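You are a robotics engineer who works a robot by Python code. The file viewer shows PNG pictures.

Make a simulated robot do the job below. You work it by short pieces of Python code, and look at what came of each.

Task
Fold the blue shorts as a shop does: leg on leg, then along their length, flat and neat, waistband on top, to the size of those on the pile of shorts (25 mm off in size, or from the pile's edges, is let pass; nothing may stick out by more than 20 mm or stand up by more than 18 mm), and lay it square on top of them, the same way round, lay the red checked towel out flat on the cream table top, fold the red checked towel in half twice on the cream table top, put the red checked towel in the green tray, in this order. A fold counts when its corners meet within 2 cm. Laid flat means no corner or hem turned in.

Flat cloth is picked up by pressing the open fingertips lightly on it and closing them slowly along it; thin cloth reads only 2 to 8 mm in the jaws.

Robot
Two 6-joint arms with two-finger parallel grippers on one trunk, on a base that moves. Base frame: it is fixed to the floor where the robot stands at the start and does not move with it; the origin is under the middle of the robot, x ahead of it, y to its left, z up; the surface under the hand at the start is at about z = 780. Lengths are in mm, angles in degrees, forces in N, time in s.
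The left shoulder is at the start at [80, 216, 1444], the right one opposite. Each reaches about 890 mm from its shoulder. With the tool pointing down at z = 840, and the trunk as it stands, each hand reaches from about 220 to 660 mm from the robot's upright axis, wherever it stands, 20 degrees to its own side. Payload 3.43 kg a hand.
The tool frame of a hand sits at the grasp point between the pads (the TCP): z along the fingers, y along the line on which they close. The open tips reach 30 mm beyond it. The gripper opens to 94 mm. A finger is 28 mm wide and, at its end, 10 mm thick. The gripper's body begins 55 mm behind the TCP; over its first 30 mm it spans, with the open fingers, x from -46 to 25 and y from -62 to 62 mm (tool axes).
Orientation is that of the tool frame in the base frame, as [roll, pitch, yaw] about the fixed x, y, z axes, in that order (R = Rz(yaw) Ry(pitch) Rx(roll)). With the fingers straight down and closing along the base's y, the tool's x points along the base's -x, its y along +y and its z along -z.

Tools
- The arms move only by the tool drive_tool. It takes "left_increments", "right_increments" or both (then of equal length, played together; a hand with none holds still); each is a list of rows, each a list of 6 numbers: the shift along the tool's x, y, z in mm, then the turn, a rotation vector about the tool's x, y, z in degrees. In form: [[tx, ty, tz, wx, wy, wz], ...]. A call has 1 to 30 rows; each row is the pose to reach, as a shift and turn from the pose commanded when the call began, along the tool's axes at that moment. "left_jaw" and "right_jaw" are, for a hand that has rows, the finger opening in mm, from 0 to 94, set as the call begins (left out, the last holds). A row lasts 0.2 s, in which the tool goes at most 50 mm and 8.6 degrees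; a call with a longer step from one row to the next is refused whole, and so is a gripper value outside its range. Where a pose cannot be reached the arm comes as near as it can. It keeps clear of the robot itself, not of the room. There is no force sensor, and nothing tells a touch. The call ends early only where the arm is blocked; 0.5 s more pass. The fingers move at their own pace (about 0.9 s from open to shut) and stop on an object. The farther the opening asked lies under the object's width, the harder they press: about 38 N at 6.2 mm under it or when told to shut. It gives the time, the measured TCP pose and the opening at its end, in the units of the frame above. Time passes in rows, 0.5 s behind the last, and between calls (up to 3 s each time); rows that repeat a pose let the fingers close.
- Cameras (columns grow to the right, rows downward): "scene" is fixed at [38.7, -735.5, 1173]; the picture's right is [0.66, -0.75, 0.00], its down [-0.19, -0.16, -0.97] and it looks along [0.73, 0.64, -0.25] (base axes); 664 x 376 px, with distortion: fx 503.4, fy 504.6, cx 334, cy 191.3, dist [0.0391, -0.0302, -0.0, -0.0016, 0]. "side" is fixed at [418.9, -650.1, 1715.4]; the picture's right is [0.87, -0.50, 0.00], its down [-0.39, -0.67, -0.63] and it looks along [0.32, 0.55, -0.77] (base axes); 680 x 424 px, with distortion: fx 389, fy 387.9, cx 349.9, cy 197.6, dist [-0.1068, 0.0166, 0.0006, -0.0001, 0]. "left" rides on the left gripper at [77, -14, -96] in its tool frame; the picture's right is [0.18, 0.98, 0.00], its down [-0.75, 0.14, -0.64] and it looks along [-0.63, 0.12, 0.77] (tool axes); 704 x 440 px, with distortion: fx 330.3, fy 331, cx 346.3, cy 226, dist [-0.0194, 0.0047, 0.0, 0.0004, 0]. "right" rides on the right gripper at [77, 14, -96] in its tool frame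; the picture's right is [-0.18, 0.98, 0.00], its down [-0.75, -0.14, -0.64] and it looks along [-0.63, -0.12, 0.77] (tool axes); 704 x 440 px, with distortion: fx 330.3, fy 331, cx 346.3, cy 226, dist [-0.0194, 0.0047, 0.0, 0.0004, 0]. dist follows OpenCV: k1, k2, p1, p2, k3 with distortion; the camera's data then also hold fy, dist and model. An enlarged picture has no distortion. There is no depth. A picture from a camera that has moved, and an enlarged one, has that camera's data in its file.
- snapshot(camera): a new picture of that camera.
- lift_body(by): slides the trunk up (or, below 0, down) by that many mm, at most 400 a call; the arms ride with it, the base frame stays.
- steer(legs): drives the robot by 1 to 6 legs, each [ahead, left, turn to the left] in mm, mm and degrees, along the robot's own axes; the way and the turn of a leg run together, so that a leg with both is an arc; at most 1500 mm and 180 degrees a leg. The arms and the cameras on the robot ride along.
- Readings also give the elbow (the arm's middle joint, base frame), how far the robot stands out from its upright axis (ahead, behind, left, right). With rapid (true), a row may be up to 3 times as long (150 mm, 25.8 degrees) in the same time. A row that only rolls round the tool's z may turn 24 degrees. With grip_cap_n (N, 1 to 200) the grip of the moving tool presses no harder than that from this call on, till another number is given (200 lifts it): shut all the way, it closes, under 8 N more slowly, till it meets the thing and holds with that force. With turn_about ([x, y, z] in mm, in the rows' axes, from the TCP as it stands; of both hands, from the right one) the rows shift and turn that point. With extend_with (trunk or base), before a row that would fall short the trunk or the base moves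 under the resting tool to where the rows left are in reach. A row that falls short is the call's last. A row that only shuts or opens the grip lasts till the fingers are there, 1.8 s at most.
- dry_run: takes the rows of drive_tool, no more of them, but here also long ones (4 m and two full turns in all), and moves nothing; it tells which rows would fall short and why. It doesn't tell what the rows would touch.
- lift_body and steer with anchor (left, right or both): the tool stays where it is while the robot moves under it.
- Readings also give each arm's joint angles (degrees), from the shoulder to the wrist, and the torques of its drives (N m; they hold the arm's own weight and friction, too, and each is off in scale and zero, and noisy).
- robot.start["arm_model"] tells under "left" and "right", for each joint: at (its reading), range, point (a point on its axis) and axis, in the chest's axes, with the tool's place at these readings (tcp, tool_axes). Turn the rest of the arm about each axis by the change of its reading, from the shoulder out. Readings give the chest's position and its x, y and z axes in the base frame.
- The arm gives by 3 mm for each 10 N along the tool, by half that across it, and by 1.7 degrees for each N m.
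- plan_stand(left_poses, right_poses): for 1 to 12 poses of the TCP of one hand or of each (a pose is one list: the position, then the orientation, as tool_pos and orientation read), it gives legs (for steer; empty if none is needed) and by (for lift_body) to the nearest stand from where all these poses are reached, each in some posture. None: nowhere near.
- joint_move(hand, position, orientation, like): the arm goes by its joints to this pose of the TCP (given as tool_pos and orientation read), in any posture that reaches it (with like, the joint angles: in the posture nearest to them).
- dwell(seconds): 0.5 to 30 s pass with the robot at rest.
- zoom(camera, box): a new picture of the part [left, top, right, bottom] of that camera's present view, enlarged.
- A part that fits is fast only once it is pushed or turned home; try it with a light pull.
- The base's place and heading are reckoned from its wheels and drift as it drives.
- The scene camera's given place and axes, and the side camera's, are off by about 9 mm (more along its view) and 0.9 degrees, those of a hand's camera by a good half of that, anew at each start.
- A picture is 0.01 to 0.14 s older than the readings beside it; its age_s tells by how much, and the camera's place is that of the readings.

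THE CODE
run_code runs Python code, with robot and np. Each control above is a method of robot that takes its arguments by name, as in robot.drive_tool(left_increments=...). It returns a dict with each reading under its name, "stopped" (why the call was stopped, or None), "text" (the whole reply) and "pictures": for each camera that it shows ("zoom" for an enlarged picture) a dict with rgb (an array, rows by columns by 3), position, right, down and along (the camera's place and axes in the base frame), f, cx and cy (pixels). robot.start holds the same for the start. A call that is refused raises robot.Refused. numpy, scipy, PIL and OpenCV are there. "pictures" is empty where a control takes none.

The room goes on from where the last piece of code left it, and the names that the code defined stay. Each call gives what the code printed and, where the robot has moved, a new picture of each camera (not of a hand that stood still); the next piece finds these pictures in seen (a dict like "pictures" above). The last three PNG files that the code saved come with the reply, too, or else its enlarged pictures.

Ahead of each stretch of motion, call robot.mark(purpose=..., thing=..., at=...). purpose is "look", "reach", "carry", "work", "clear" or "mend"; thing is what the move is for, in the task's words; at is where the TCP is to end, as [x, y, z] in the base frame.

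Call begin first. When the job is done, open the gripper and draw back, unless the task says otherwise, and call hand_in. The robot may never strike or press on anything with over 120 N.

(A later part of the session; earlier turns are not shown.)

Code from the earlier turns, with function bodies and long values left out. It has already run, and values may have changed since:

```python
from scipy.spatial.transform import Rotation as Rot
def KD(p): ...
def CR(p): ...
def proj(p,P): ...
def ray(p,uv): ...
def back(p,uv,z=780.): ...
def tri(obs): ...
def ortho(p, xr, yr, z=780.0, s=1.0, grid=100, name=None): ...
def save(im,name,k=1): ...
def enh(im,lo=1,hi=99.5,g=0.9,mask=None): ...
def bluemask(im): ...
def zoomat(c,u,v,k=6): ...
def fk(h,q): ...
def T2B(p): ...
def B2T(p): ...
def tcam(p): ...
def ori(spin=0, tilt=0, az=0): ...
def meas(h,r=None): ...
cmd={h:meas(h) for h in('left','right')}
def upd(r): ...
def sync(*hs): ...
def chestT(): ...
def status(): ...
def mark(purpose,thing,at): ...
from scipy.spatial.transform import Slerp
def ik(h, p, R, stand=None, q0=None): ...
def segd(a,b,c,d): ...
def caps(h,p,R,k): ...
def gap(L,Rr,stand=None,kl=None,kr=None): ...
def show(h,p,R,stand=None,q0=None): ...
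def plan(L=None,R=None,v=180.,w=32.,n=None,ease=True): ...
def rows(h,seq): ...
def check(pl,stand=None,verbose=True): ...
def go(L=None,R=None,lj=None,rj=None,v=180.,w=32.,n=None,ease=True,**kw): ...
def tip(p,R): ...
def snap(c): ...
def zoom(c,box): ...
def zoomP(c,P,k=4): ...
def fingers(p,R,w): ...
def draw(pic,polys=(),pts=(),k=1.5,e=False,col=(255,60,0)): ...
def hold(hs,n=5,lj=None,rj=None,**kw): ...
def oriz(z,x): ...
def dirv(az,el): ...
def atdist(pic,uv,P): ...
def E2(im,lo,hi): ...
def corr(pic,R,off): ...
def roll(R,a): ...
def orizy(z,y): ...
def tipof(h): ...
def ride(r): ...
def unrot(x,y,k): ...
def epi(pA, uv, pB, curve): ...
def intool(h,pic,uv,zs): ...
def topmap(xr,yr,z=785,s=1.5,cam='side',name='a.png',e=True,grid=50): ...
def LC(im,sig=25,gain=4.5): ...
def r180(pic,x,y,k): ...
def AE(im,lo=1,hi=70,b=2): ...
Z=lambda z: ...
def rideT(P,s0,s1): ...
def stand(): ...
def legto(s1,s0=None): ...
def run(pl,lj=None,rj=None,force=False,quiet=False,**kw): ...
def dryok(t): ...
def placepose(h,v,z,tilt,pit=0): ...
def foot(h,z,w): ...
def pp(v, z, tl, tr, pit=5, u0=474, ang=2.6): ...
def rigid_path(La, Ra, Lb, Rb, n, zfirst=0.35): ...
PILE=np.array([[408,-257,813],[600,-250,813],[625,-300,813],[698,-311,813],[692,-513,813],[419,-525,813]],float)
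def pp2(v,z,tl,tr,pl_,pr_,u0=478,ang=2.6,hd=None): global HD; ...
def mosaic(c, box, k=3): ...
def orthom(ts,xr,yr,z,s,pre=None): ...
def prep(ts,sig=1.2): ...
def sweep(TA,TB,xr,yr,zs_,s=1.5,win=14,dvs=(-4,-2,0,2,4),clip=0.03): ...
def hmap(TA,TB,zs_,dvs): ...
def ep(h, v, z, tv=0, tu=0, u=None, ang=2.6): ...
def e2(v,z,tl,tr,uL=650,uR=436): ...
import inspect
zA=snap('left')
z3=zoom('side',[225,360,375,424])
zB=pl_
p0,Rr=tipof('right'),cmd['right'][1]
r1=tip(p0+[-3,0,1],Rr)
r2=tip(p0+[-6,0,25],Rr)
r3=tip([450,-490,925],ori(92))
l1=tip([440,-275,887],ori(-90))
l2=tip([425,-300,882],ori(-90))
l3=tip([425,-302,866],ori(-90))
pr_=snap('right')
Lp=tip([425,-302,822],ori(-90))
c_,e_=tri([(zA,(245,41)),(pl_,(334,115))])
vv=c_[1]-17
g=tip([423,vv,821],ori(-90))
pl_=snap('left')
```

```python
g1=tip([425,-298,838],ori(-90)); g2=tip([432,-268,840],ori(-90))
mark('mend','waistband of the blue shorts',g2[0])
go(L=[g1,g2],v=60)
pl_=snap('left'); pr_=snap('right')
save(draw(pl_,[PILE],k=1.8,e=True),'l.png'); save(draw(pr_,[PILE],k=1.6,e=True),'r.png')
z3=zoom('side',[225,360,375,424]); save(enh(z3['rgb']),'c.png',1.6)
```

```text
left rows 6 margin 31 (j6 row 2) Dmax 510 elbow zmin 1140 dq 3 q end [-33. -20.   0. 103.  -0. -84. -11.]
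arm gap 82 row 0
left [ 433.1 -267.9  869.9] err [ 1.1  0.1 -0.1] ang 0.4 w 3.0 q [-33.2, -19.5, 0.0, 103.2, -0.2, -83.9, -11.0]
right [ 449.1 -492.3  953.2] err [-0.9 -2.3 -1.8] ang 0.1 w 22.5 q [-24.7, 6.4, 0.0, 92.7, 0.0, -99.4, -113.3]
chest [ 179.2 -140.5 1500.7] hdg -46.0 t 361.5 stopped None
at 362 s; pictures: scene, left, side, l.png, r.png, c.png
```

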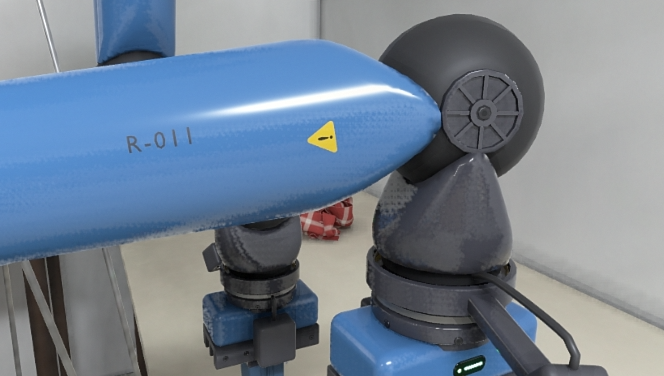

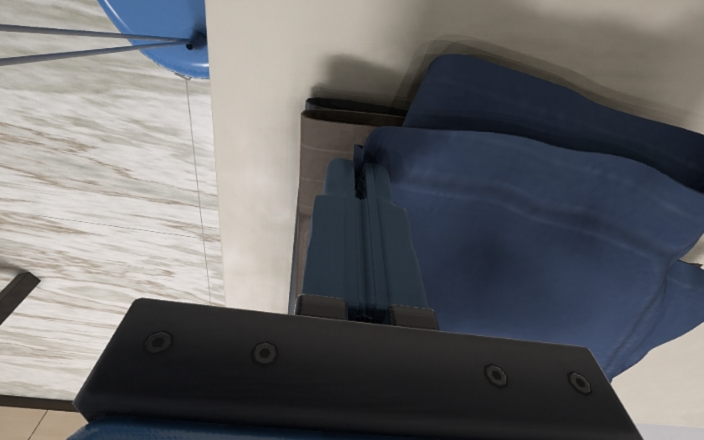

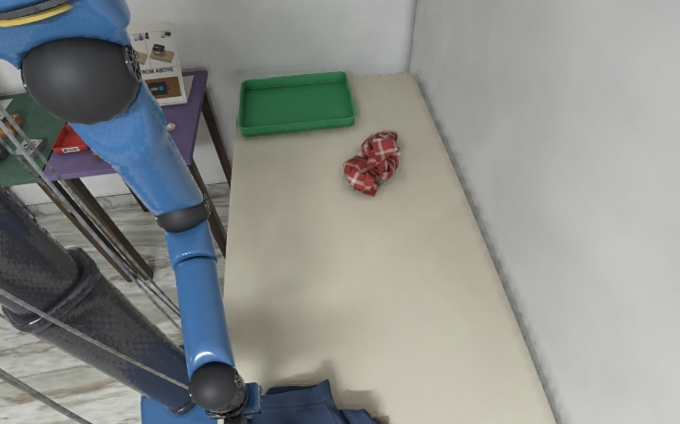

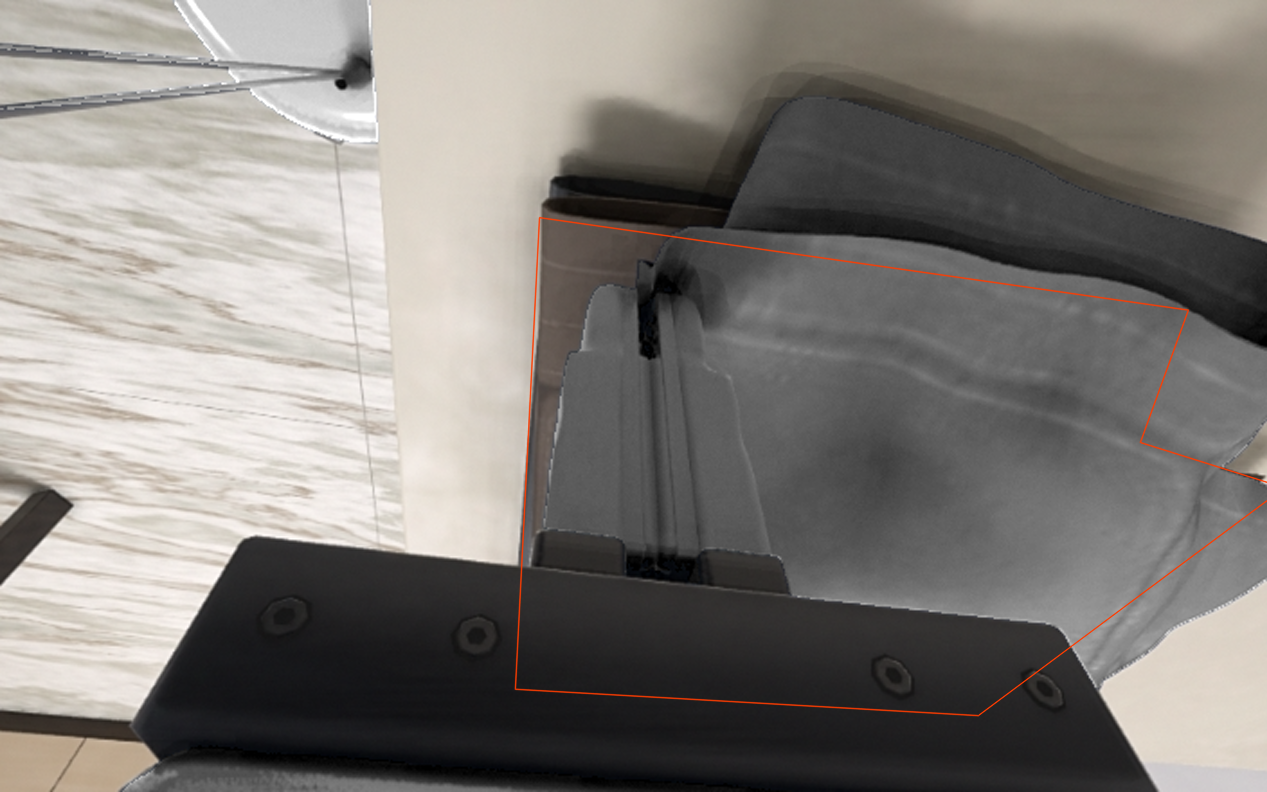

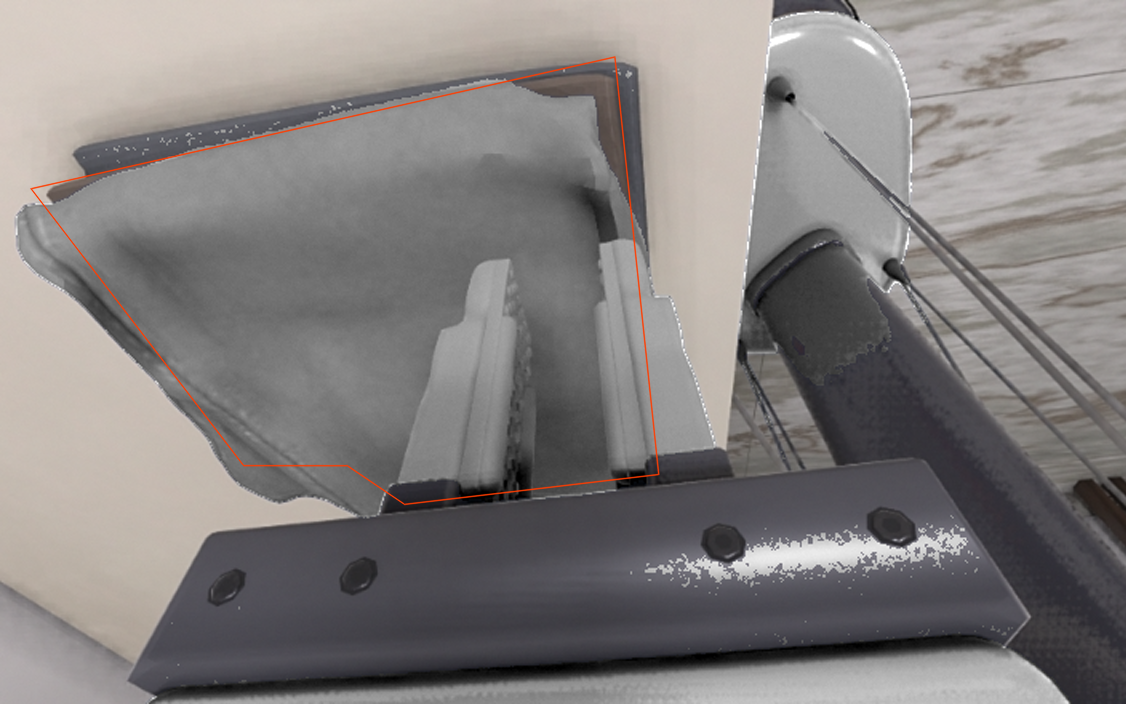

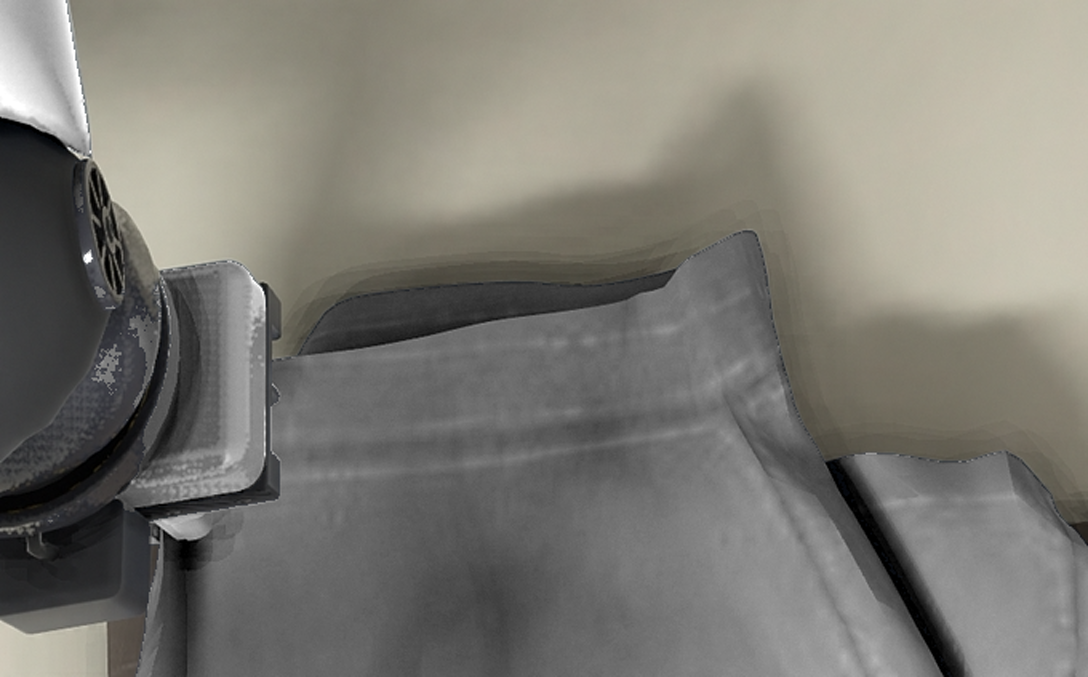

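```python
for nm,uv in (('front corner',(340,298)),('front mid',(520,282)),('far corner',(750,231)),('seam',(668,288)),('top near',(280,358)),('top mid',(480,325))):
    uvz=(np.array(uv)+.5)/1.6-.5
    print(nm,[back(z3,uvz,z).round() for z in (820,835,850)])
print('front corner',tri([(z3,(340/1.6,298/1.6)),(pl_,(800/1.8,98/1.8))]))
for nm,uv in (('near',(595,97)),('n2',(540,95)),('bulge',(495,81)),('mid',(330,117)),('f2',(120,172)),('f3',(50,203)),('far',(18,225))):
    print(nm,[back(pr_,np.array(uv)/1.6,z).round() for z in (820,835,850)])
for t in (45,55,65):
    for sp in (0,180):
        show('left',*tip([525,-252,832],ori(sp,t,-90)))
```

```text
front corner [array([ 489., -224.,  820.]), array([ 491., -228.,  835.]), array([ 494., -232.,  850.])]
front mid [array([ 543., -227.,  820.]), array([ 545., -231.,  835.]), array([ 546., -235.,  850.])]
far corner [array([ 614., -223.,  820.]), array([ 615., -227.,  835.]), array([ 615., -230.,  850.])]
seam [array([ 588., -235.,  820.]), array([ 589., -239.,  835.]), array([ 589., -243.,  850.])]
top near [array([ 471., -238.,  820.]), array([ 474., -242.,  835.]), array([ 476., -245.,  850.])]
top mid [array([ 531., -238.,  820.]), array([ 532., -241.,  835.]), array([ 534., -245.,  850.])]
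front corner (array([ 479.2, -218.7,  780.3]), [5.4, 5.4])
near [array([ 428., -513.,  820.]), array([ 429., -517.,  835.]), array([ 429., -520.,  850.])]
n2 [array([ 450., -517.,  820.]), array([ 449., -520.,  835.]), array([ 448., -524.,  850.])]
bulge [array([ 467., -525.,  820.]), array([ 465., -528.,  835.]), array([ 463., -530.,  850.])]
mid [array([ 537., -522.,  820.]), array([ 531., -525.,  835.]), array([ 524., -528.,  850.])]
f2 [array([ 639., -515.,  820.]), array([ 626., -518.,  835.]), array([ 613., -522.,  850.])]
f3 [array([ 681., -507.,  820.]), array([ 665., -511.,  835.]), array([ 649., -515.,  850.])]
far [array([ 704., -500.,  820.]), array([ 687., -504.,  835.]), array([ 670., -509.,  850.])]
left [ 525. -231.  853.] q [ 30. -27.   0.  93.  50. -62.  -8.] margin 39(j2) D 522 elbow z 1162 OK
left [ 525. -231.  853.] q [ 30. -27.   0.  93.  50. -62. 172.] margin -0(j7) D 522 elbow z 1162 NO
left [ 525. -227.  849.] q [ 41. -25.   0.  85.  60. -70. -23.] margin 41(j2) D 551 elbow z 1157 OK
left [ 525. -227.  849.] q [ 41. -25.   0.  85.  60. -70. 157.] margin 15(j7) D 551 elbow z 1157 OK
left [ 525. -225.  845.] q [ 50. -21.   0.  75.  67. -78. -35.] margin 37(j6) D 585 elbow z 1150 OK
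left [ 525. -225.  845.] q [ 50. -21.   0.  75.  67. -78. 145.] margin 27(j7) D 585 elbow z 1150 OK
at 362 s; pictures: none, as the robot has not moved
```

```python
g2=tip([441,-246,838],ori(-90))
mark('mend','waistband of the blue shorts',g2[0])
go(L=[g2],v=50)
pl_=snap('left'); pr_=snap('right')
save(draw(pl_,[PILE],k=1.8,e=True),'l.png'); save(draw(pr_,[PILE],k=1.6,e=True),'r.png')
z3=zoom('side',[225,360,375,424]); save(enh(z3['rgb']),'c.png',1.6)
```

```text
left rows 4 margin 32 (j6 row 0) Dmax 480 elbow zmin 1148 dq 1 q end [-29. -23.   0. 105.  -0. -82. -15.]
arm gap 117 row 0
left [ 441.8 -245.8  867.2] err [ 0.8  0.2 -0.8] ang 0.4 w 3.0 q [-29.6, -22.5, 0.0, 105.0, -0.2, -82.6, -14.6]
right [ 449.  -492.3  953.2] err [-1.  -2.3 -1.8] ang 0.1 w 22.5 q [-24.7, 6.4, 0.0, 92.7, 0.0, -99.4, -113.3]
chest [ 179.1 -140.5 1500.7] hdg -46.0 t 362.7 stopped None
at 363 s; pictures: scene, left, side, l.png, r.png, c.png
```

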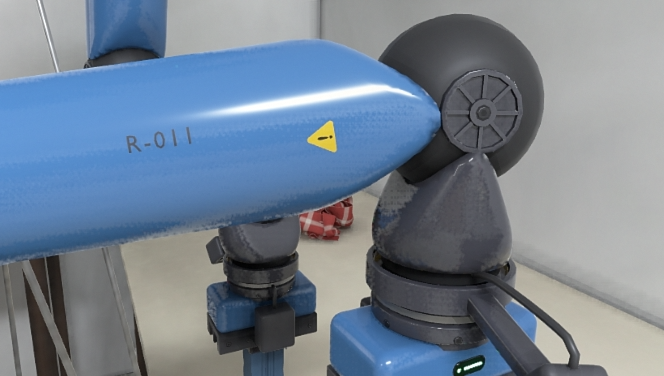

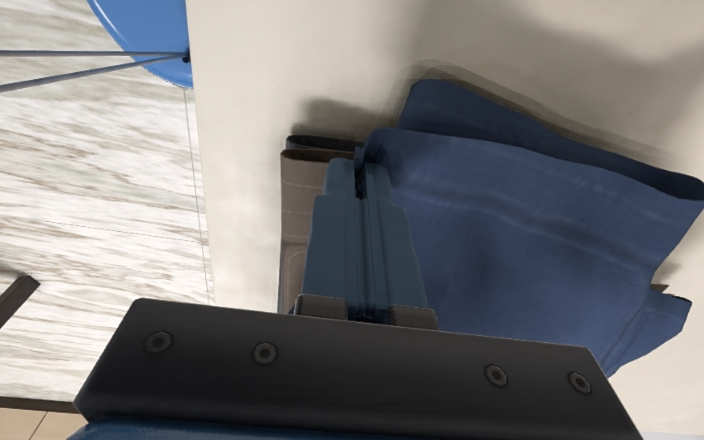

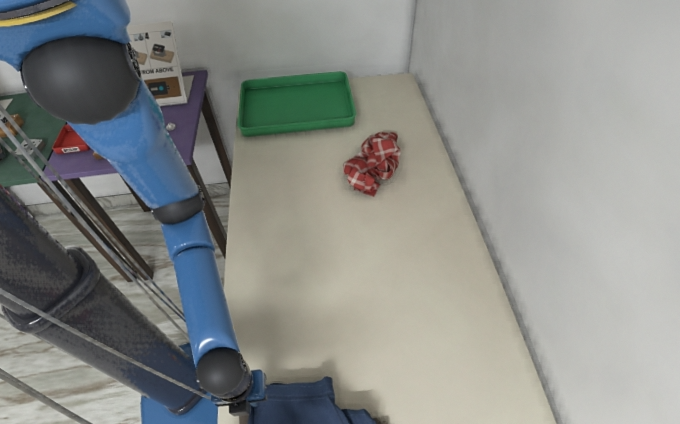

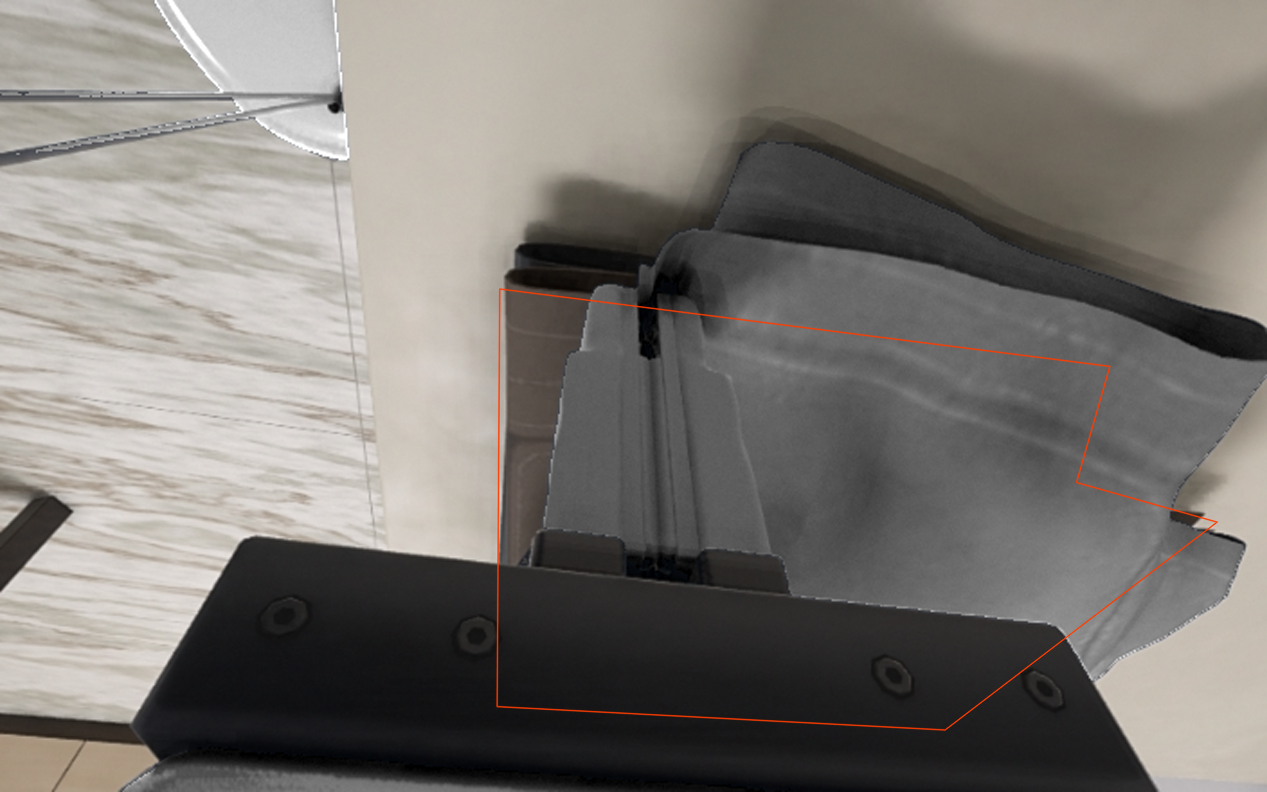

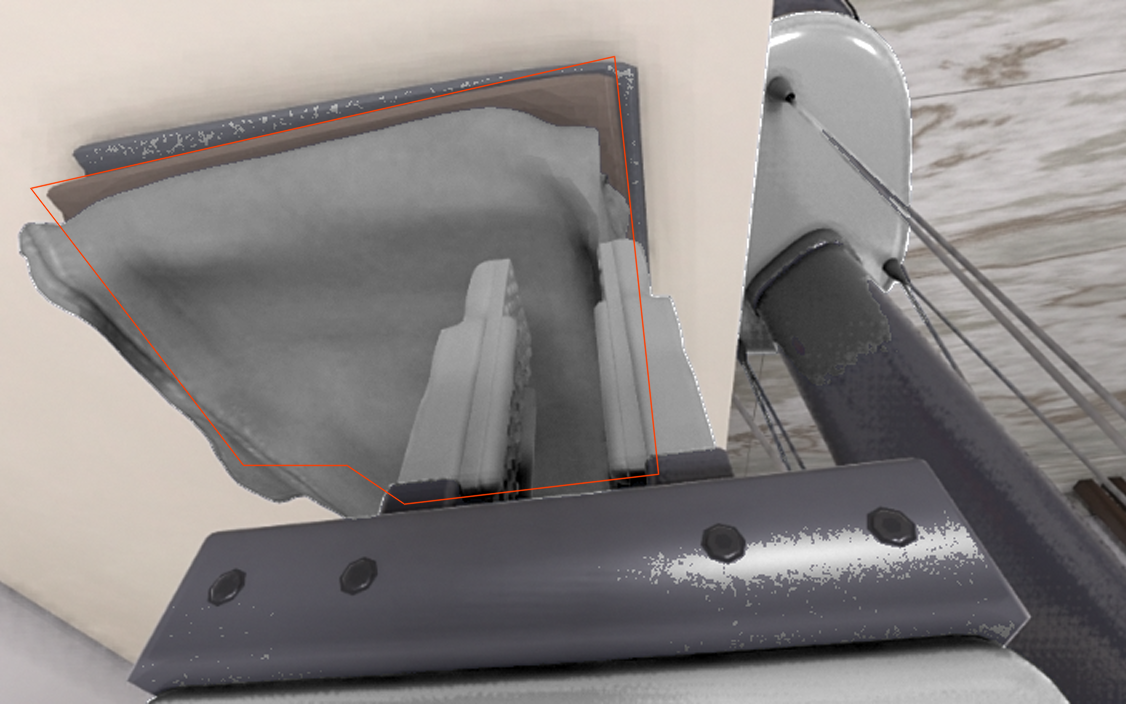

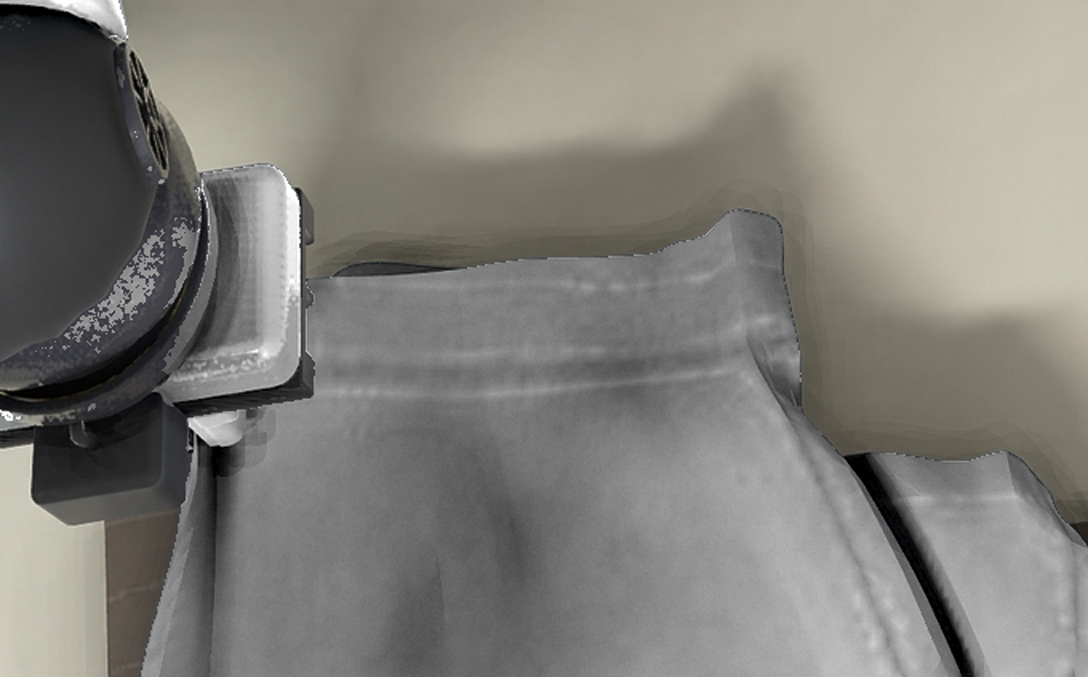

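```python
p0=tipof('left');Rl=cmd['left'][1]
Rc=ori(0,68,-90)
def mid(Ra,Rb,f): return Slerp([0,1],Rot.from_matrix([Ra,Rb]))(f).as_matrix()
w=[tip(p0+[-5,0,8],Rl),tip(p0+[-5,4,38],Rl),tip([465,-215,905],mid(Rl,Rc,.3)),tip([515,-180,880],mid(Rl,Rc,.75)),tip([535,-190,852],Rc)]
pl=plan(L=w,v=140,w=36);check(pl)
mark('clear','waistband of the blue shorts',w[1][0])
run({'left':[tip(p0+[-2,0,-2],Rl)]*3},lj=24,quiet=True)
mark('mend','waistband of the blue shorts',w[-1][0])
go(L=w[:2],v=100,quiet=True)
go(L=w[2:],lj=56,v=150,w=38)
pl_=snap('left')
Lp=tip([535,-253,833],Rc)
save(draw(pl_,fingers(*Lp,56),k=1.8,e=True),'l.png')
z3=zoom('side',[225,350,375,424]); save(enh(z3['rgb']),'c.png',1.6)
```

```text
left rows 18 margin 14 (j6 row 13) Dmax 584 elbow zmin 1146 dq 10 q end [ 74. -19.   0.  75.  56. -99. -42.]
arm gap 129 row 1
left rows 16 margin 14 (j6 row 11) Dmax 584 elbow zmin 1146 dq 10 q end [ 74. -19.   0.  75.  56. -99. -42.]
arm gap 141 row 0
left hand would fall short: row 6, 7, 8, 9, 10, 11, 12, 13, 14, 15, 16 (row 6: the arm would meet the robot's body; short by 4.0 mm and 3.0 degrees; another posture of the arm reaches the last pose; with extend_with the robot looks for a place from which the rows are in reach)
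Traceback (most recent call last):
  File "code177", line 10, in <module>
    go(L=w[2:],lj=56,v=150,w=38)
    ~~^^^^^^^^^^^^^^^^^^^^^^^^^^
  File "code10", line 106, in go
    return run(plan(L,R,v,w,n,ease),lj,rj,**kw)
  File "code121", line 9, in run
    print(d['text']);raise RuntimeError('dry run fails')
                     ^^^^^^^^^^^^^^^^^^^^^^^^^^^^^^^^^^^
RuntimeError: dry run fails
at 365 s; pictures: scene, left, side
```

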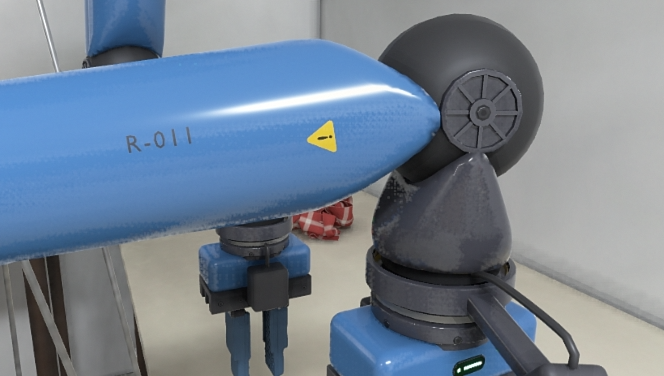

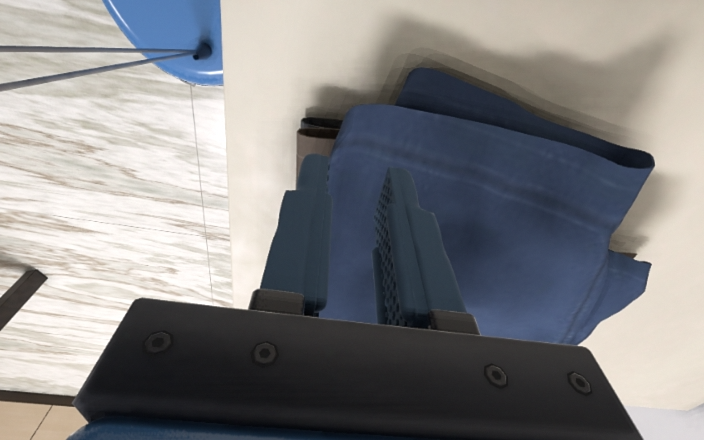

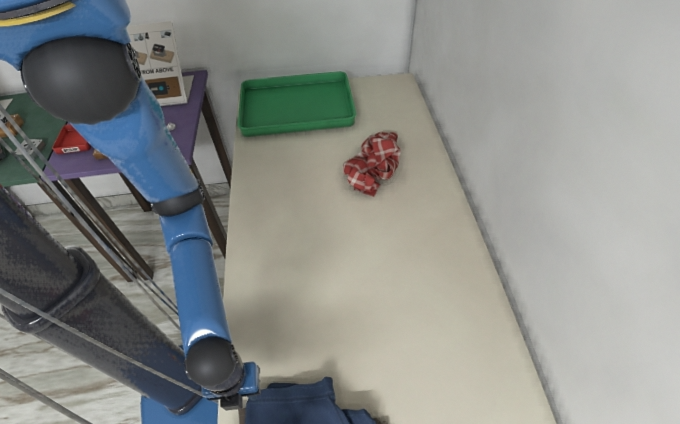

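```python
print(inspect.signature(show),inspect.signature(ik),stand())
for st in ((179,-141,1501,-46),(100,-141,1501,-46),(100,-141,1501,-35),(60,-141,1501,-35),(100,-170,1501,-35)):
    print(st)
    for P in (w[2],w[3],w[4],tip([535,-253,833],Rc),tip([530,-300,880],Rc)):
        show('left',*P,st)
    show('right',*cmd['right'],st)
```

```text
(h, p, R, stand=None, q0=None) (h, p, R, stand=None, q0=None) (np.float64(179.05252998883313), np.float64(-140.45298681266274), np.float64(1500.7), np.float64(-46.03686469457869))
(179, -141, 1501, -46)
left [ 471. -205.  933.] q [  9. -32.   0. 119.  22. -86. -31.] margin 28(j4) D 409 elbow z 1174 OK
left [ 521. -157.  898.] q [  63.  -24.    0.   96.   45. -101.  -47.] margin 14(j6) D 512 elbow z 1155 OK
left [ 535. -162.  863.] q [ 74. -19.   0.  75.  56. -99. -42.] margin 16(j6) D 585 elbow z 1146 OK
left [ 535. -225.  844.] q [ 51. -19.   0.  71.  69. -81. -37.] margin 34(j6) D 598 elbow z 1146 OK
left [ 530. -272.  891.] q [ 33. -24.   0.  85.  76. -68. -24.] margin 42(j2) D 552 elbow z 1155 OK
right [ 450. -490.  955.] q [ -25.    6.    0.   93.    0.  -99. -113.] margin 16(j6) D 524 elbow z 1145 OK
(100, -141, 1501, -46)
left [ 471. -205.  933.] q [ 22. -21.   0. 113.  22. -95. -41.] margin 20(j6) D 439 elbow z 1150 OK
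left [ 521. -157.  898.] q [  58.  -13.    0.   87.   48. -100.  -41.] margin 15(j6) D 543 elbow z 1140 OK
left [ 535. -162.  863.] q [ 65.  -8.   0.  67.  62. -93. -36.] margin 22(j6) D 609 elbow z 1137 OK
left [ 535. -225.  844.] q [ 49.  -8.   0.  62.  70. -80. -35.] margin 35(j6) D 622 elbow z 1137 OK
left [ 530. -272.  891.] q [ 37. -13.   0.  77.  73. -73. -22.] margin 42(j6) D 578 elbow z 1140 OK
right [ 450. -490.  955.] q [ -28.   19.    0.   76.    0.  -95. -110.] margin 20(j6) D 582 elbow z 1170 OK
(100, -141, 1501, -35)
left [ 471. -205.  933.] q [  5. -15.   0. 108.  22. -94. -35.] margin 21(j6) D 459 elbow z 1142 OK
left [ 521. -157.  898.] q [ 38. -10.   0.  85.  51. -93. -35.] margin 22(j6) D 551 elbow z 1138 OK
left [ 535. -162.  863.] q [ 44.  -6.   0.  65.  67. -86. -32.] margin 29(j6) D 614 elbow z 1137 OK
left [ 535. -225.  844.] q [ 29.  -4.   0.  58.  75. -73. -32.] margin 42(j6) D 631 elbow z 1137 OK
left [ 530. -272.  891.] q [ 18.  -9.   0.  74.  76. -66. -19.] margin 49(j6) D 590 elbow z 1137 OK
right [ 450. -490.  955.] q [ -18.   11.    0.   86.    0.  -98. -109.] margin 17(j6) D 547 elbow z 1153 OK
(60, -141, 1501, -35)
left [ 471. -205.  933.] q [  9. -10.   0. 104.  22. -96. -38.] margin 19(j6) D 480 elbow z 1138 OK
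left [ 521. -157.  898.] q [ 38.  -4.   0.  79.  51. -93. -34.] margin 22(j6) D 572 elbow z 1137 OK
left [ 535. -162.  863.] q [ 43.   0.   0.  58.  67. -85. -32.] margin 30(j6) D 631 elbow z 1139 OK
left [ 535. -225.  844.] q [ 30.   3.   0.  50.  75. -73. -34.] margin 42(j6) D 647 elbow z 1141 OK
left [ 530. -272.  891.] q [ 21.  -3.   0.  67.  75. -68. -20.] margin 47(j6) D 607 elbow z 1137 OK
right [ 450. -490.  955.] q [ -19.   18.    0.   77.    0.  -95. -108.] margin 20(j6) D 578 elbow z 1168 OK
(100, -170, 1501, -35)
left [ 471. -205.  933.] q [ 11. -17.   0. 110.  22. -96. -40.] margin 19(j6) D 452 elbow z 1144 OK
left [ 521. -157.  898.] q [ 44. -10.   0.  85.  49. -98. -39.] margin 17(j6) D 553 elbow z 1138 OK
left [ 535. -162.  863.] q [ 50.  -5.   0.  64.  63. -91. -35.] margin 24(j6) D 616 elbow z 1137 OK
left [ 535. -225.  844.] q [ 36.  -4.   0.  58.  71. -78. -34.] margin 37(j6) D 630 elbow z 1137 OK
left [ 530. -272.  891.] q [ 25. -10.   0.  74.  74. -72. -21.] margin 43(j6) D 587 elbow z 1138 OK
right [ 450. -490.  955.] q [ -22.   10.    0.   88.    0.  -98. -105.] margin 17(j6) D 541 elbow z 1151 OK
at 365 s; pictures: none, as the robot has not moved
```

```python
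mark('mend','waistband of the blue shorts',tip([535,-190,852],Rc)[0])
r=upd(robot.steer(legs=[legto((82,-141,1501,-35))],anchor='right'));sync();status()
Rl=cmd['left'][1];p0=tipof('left');print(p0)
w=[tip([450,-178,885],mid(Rl,Rc,.55)),tip([535,-188,852],Rc)]
go(L=w,lj=56,v=150,w=38)
pl_=snap('left')
Lp=tip([535,-253,833],Rc)
save(draw(pl_,fingers(*Lp,56),k=1.8,e=True),'l.png')
z3=zoom('side',[225,350,375,424]); save(enh(z3['rgb']),'c.png',1.6)
```

```text
left [ 356.7 -191.5  906.1] err [0. 0. 0.] ang 0.0 w 24.3 q [-30.7, -24.4, 0.0, 113.1, -0.2, -88.9, -13.5]
right [ 449.6 -490.9  951.7] err [0. 0. 0.] ang 0.0 w 22.5 q [-18.0, 14.4, 0.0, 82.2, 0.3, -97.0, -108.8]
chest [  82.8 -139.6 1500.5] hdg -35.1 t 367.2 stopped None
[ 356.8 -191.4  876.1]
left rows 15 margin 23 (j6 row 8) Dmax 621 elbow zmin 1137 dq 9 q end [ 43.  -4.   0.  62.  67. -85. -32.]
arm gap 175 row 0
left [ 536.4 -161.   863.1] err [ 1.4 -0.8 -0.1] ang 0.2 w 55.9 q [43.6, -4.1, 0.0, 63.0, 66.8, -85.4, -31.7]
right [ 451.6 -489.9  953.8] err [2.  1.  2.1] ang 0.2 w 22.5 q [-18.1, 14.4, 0.0, 82.3, 0.3, -97.0, -108.8]
chest [  85.3 -139.5 1499.7] hdg -35.1 t 370.5 stopped None
at 370 s; pictures: scene, left, side, l.png, c.png
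```

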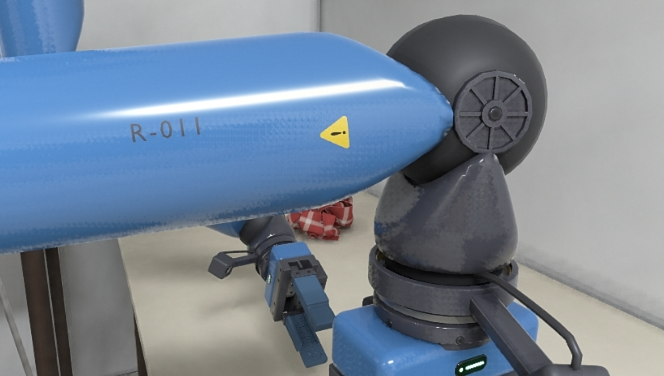

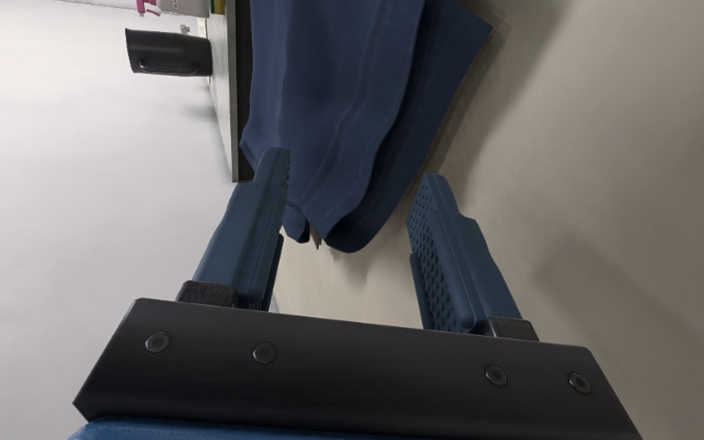

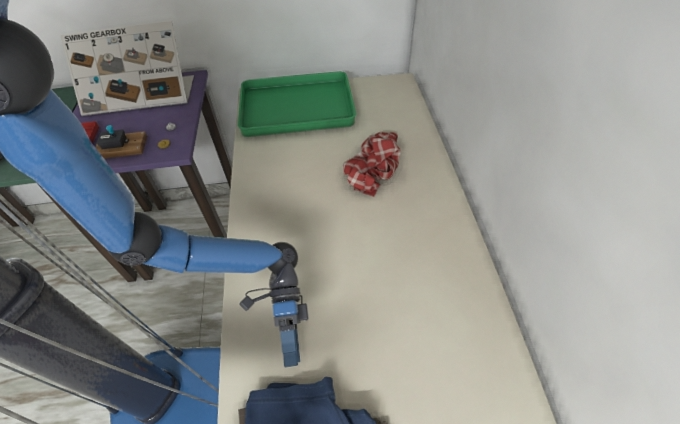

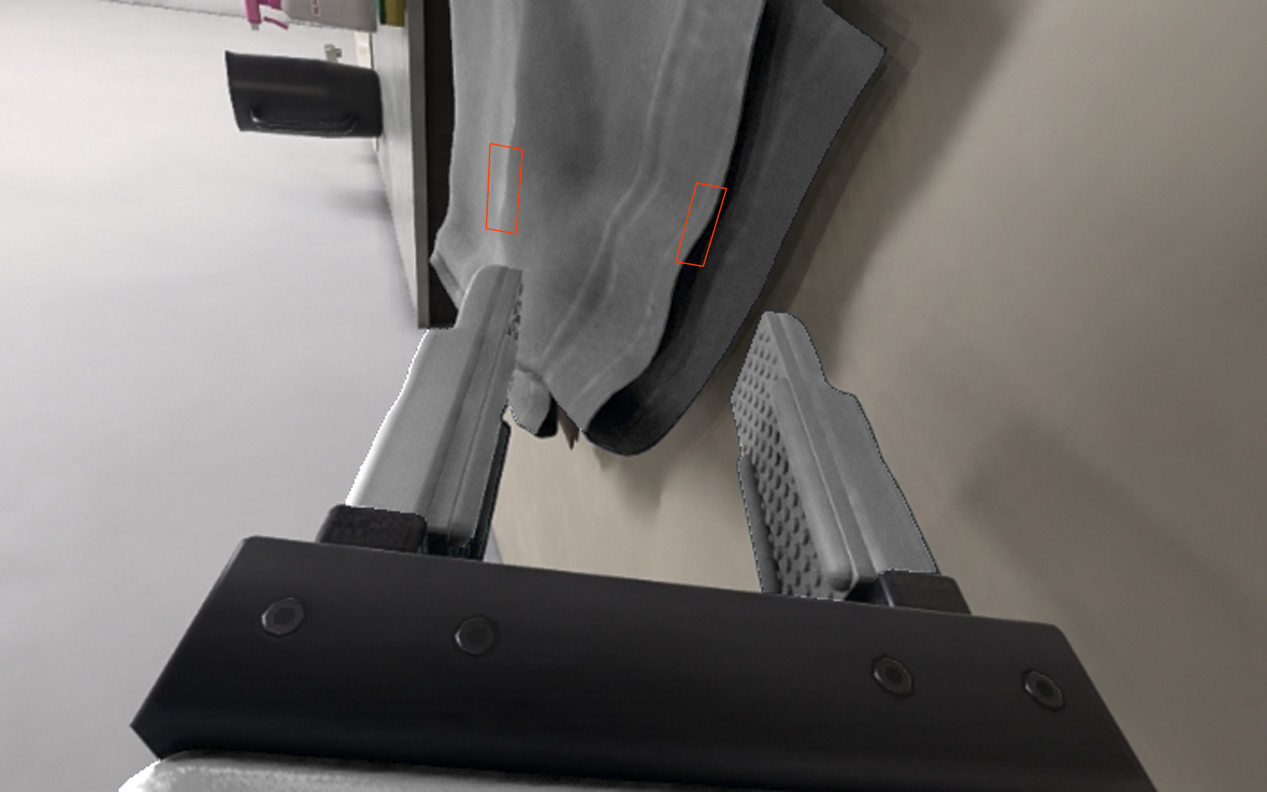

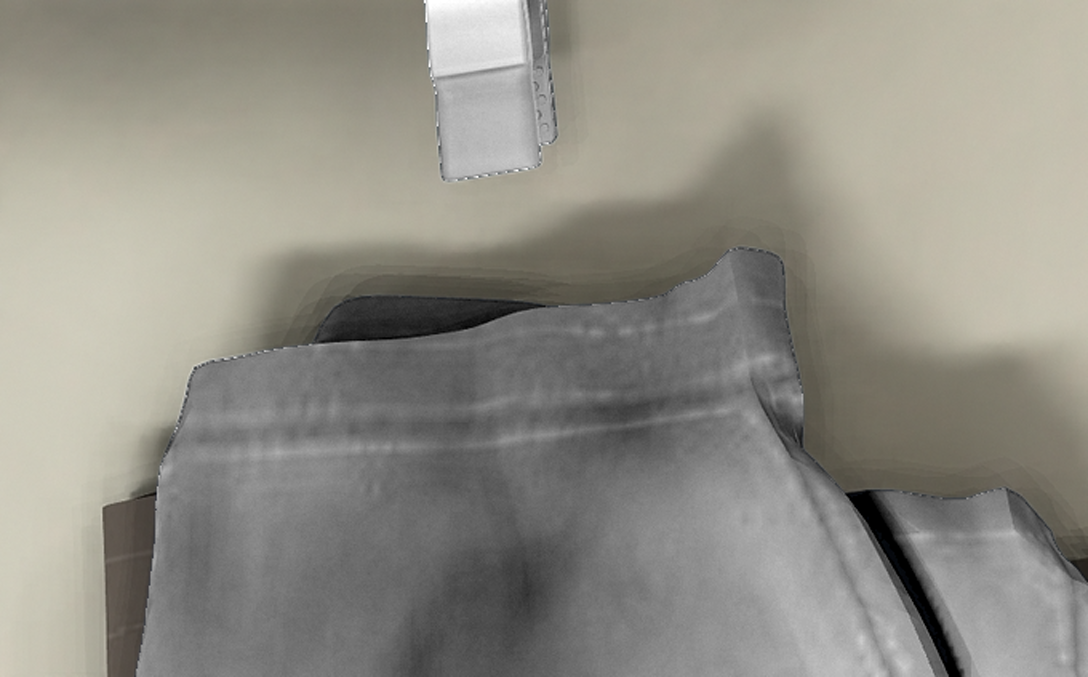

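```python
def curvetri(picA,ptsA,picB,curveB,zs=np.arange(780,880,0.5)):
    cb=np.array(curveB,float);t=np.linspace(0,1,40)[:,None]
    cb=np.vstack([a+(b-a)*t for a,b in zip(cb[:-1],cb[1:])]);out=[]
    for uv in ptsA:
        P=np.array([back(picA,uv,z) for z in zs]);q=proj(picB,P)
        d=np.linalg.norm(q[:,None]-cb[None],axis=2).min(1);i=np.nanargmin(d);out.append((P[i].round(1),round(float(d[i]),1)))
    return out
low=np.array([(885,52),(830,150),(775,260),(735,340),(690,410),(650,450),(625,456)])/1.8
top=np.array([(765,0),(748,80),(722,195),(680,280),(660,350),(635,380),(600,405),(583,428)])/1.8
print(curvetri(z3,np.array([(350,297),(420,297),(480,300),(530,305)])/1.6,pl_,low))
print(curvetri(z3,np.array([(400,338),(470,327),(530,308),(600,304),(670,292),(730,250)])/1.6,pl_,top))
print('front corner',[back(pl_,low[0],z).round() for z in (800,810,820,830)])
```

```text
[(array([ 487.4, -206.2,  789.5]), 0.1), (array([ 509.4, -209.5,  790. ]), 0.5), (array([ 528.2, -212.9,  789.5]), 0.3), (array([ 543.7, -216.3,  788.5]), 0.5)]
[(array([ 505.5, -225.2,  809. ]), 0.8), (array([ 527.1, -225.3,  810. ]), 0.3), (array([ 546.2, -223.9,  815.5]), 0.5), (array([ 567.5, -225.5,  814.5]), 0.4), (array([ 589.5, -226.9,  821.5]), 0.1), (array([ 609.3, -222.1,  839.5]), 4.7)]
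front corner [array([ 472., -192.,  800.]), array([ 470., -182.,  810.]), array([ 469., -172.,  820.]), array([ 468., -162.,  830.])]
at 370 s; pictures: none, as the robot has not moved
```

```python
print(zB.keys())
def fakecam(base,pA,RA,pB,RB):
    M=RB@RA.T;o=dict(base)
    o['position']=pB+M@(np.array(base['position'])-pA)
    for k in('right','down','along'): o[k]=M@np.array(base[k])
    return o
old=fakecam(zB,np.array([456.8,-249.9,915.3]),ori(-90),np.array([436.8,-241.8,905.5]),ori(-90))
lo=[(412,69),(430,69),(455,79),(480,92),(505,104),(530,117),(555,127),(580,136),(610,144),(640,150),(653,156)]
for x in curvetri(old,lo,pl_,low,zs=np.arange(770,880,.5)): print(x)
tp=[(400,106),(450,116),(500,127),(550,140),(600,155),(630,168),(652,166)]
print()
for x in curvetri(old,tp,pl_,top,zs=np.arange(770,880,.5)): print(x)
z1=zoom('left',[300,0,540,270]); save(enh(z1['rgb']),'a.png',2)
```

```text
dict_keys(['position', 'right', 'down', 'along', 'f', 'cx', 'cy', 'fy', 'dist', 'model', 'age_s', 'rgb'])
(array([ 473.4, -214.5,  778. ]), 1.8)
(array([ 483.1, -211.3,  783.5]), 0.8)
(array([ 500.3, -213.8,  784.5]), 0.3)
(array([ 520.1, -218.8,  782.5]), 0.3)
(array([ 540.7, -223.4,  781. ]), 0.6)
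(array([ 563.8, -229.3,  778. ]), 0.3)
(array([ 584.6, -232.3,  779. ]), 0.5)
(array([ 603.5, -234. ,  782.5]), 0.2)
(array([ 620.5, -232.7,  791.5]), 0.2)
(array([ 629.8, -228.3,  805.5]), 0.1)
(array([ 629.4, -226.9,  816.5]), 0.4)

(array([ 465.8, -229. ,  807.5]), 10.3)
(array([ 497.5, -229.7,  806.5]), 0.1)
(array([ 530.7, -230.5,  806.5]), 0.6)
(array([ 563.7, -231.5,  810. ]), 0.5)
(array([ 593.8, -231.8,  818.5]), 0.1)
(array([ 605.5, -231.7,  831. ]), 0.1)
(array([ 608.4, -225.1,  839. ]), 0.8)
at 370 s; pictures: a.png
```

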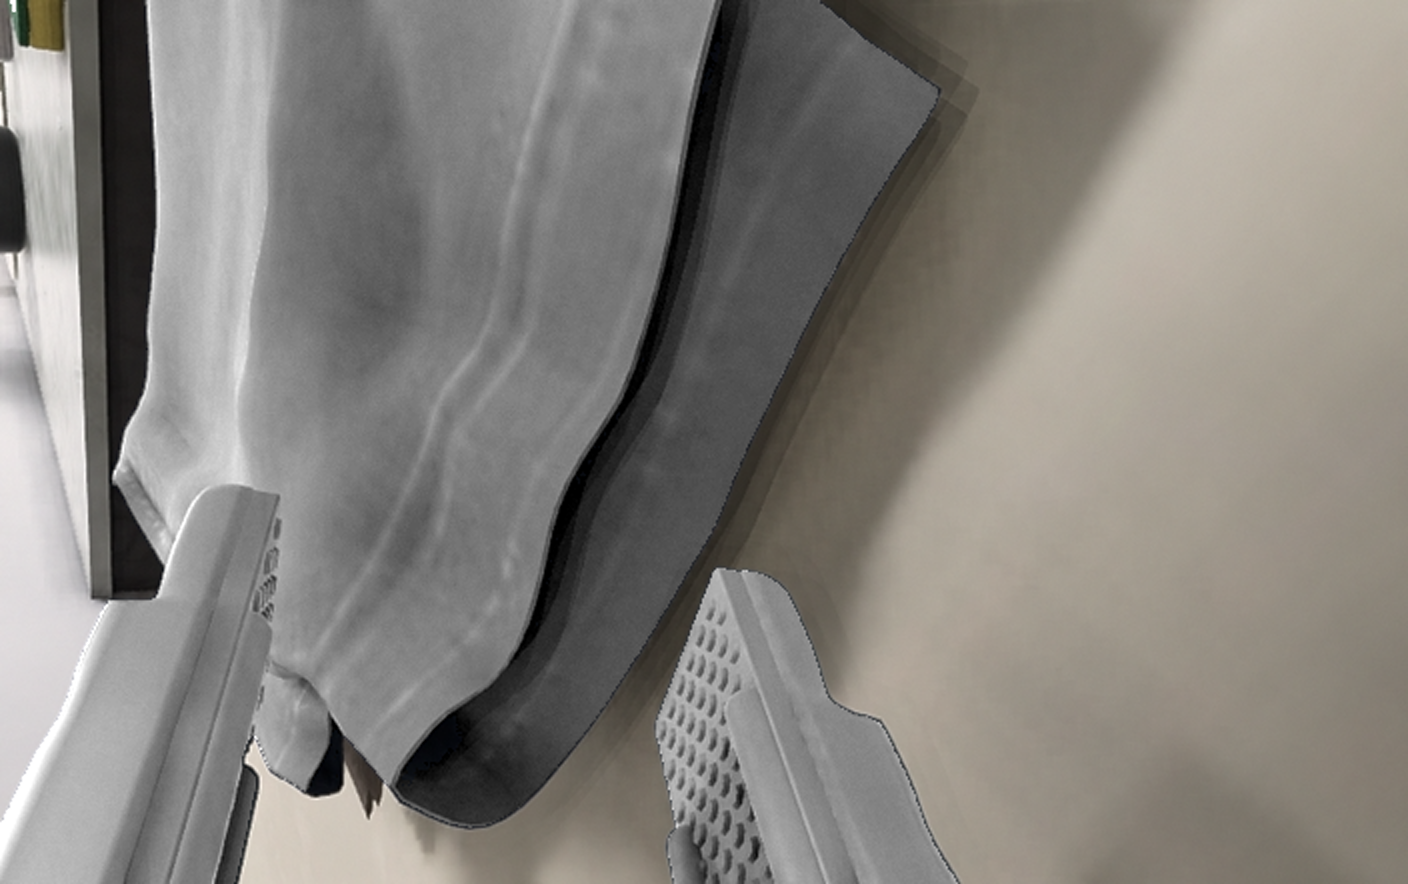

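```python
pr_=snap('right')
z1=zoom('right',[280,40,460,220]); save(enh(z1['rgb']),'a.png',2)
z2=zoom('right',[0,90,260,330]); save(enh(z2['rgb']),'b.png',2)
save(draw(pr_,[PILE],k=1.8,e=True),'r.png')
for nm,uv in (('near',(598,128)),('n2',(555,125)),('bulge',(490,108)),('mid',(330,137)),('f2',(120,193)),('f3',(65,224)),('far',(20,235)),('crotch',(628,205))):
    print(nm,[back(pr_,np.array(uv)/1.6,z).round() for z in (820,835,850)])
```

```text
near [array([ 429., -499.,  820.]), array([ 430., -504.,  835.]), array([ 431., -508.,  850.])]
n2 [array([ 447., -503.,  820.]), array([ 446., -507.,  835.]), array([ 446., -512.,  850.])]
bulge [array([ 472., -514.,  820.]), array([ 470., -517.,  835.]), array([ 468., -521.,  850.])]
mid [array([ 541., -513.,  820.]), array([ 535., -517.,  835.]), array([ 528., -521.,  850.])]
f2 [array([ 646., -506.,  820.]), array([ 632., -510.,  835.]), array([ 619., -514.,  850.])]
f3 [array([ 682., -496.,  820.]), array([ 666., -501.,  835.]), array([ 650., -506.,  850.])]
far [array([ 708., -495.,  820.]), array([ 690., -499.,  835.]), array([ 673., -504.,  850.])]
crotch [array([ 419., -463.,  820.]), array([ 420., -470.,  835.]), array([ 422., -477.,  850.])]
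at 370 s; pictures: a.png, b.png, r.png
```

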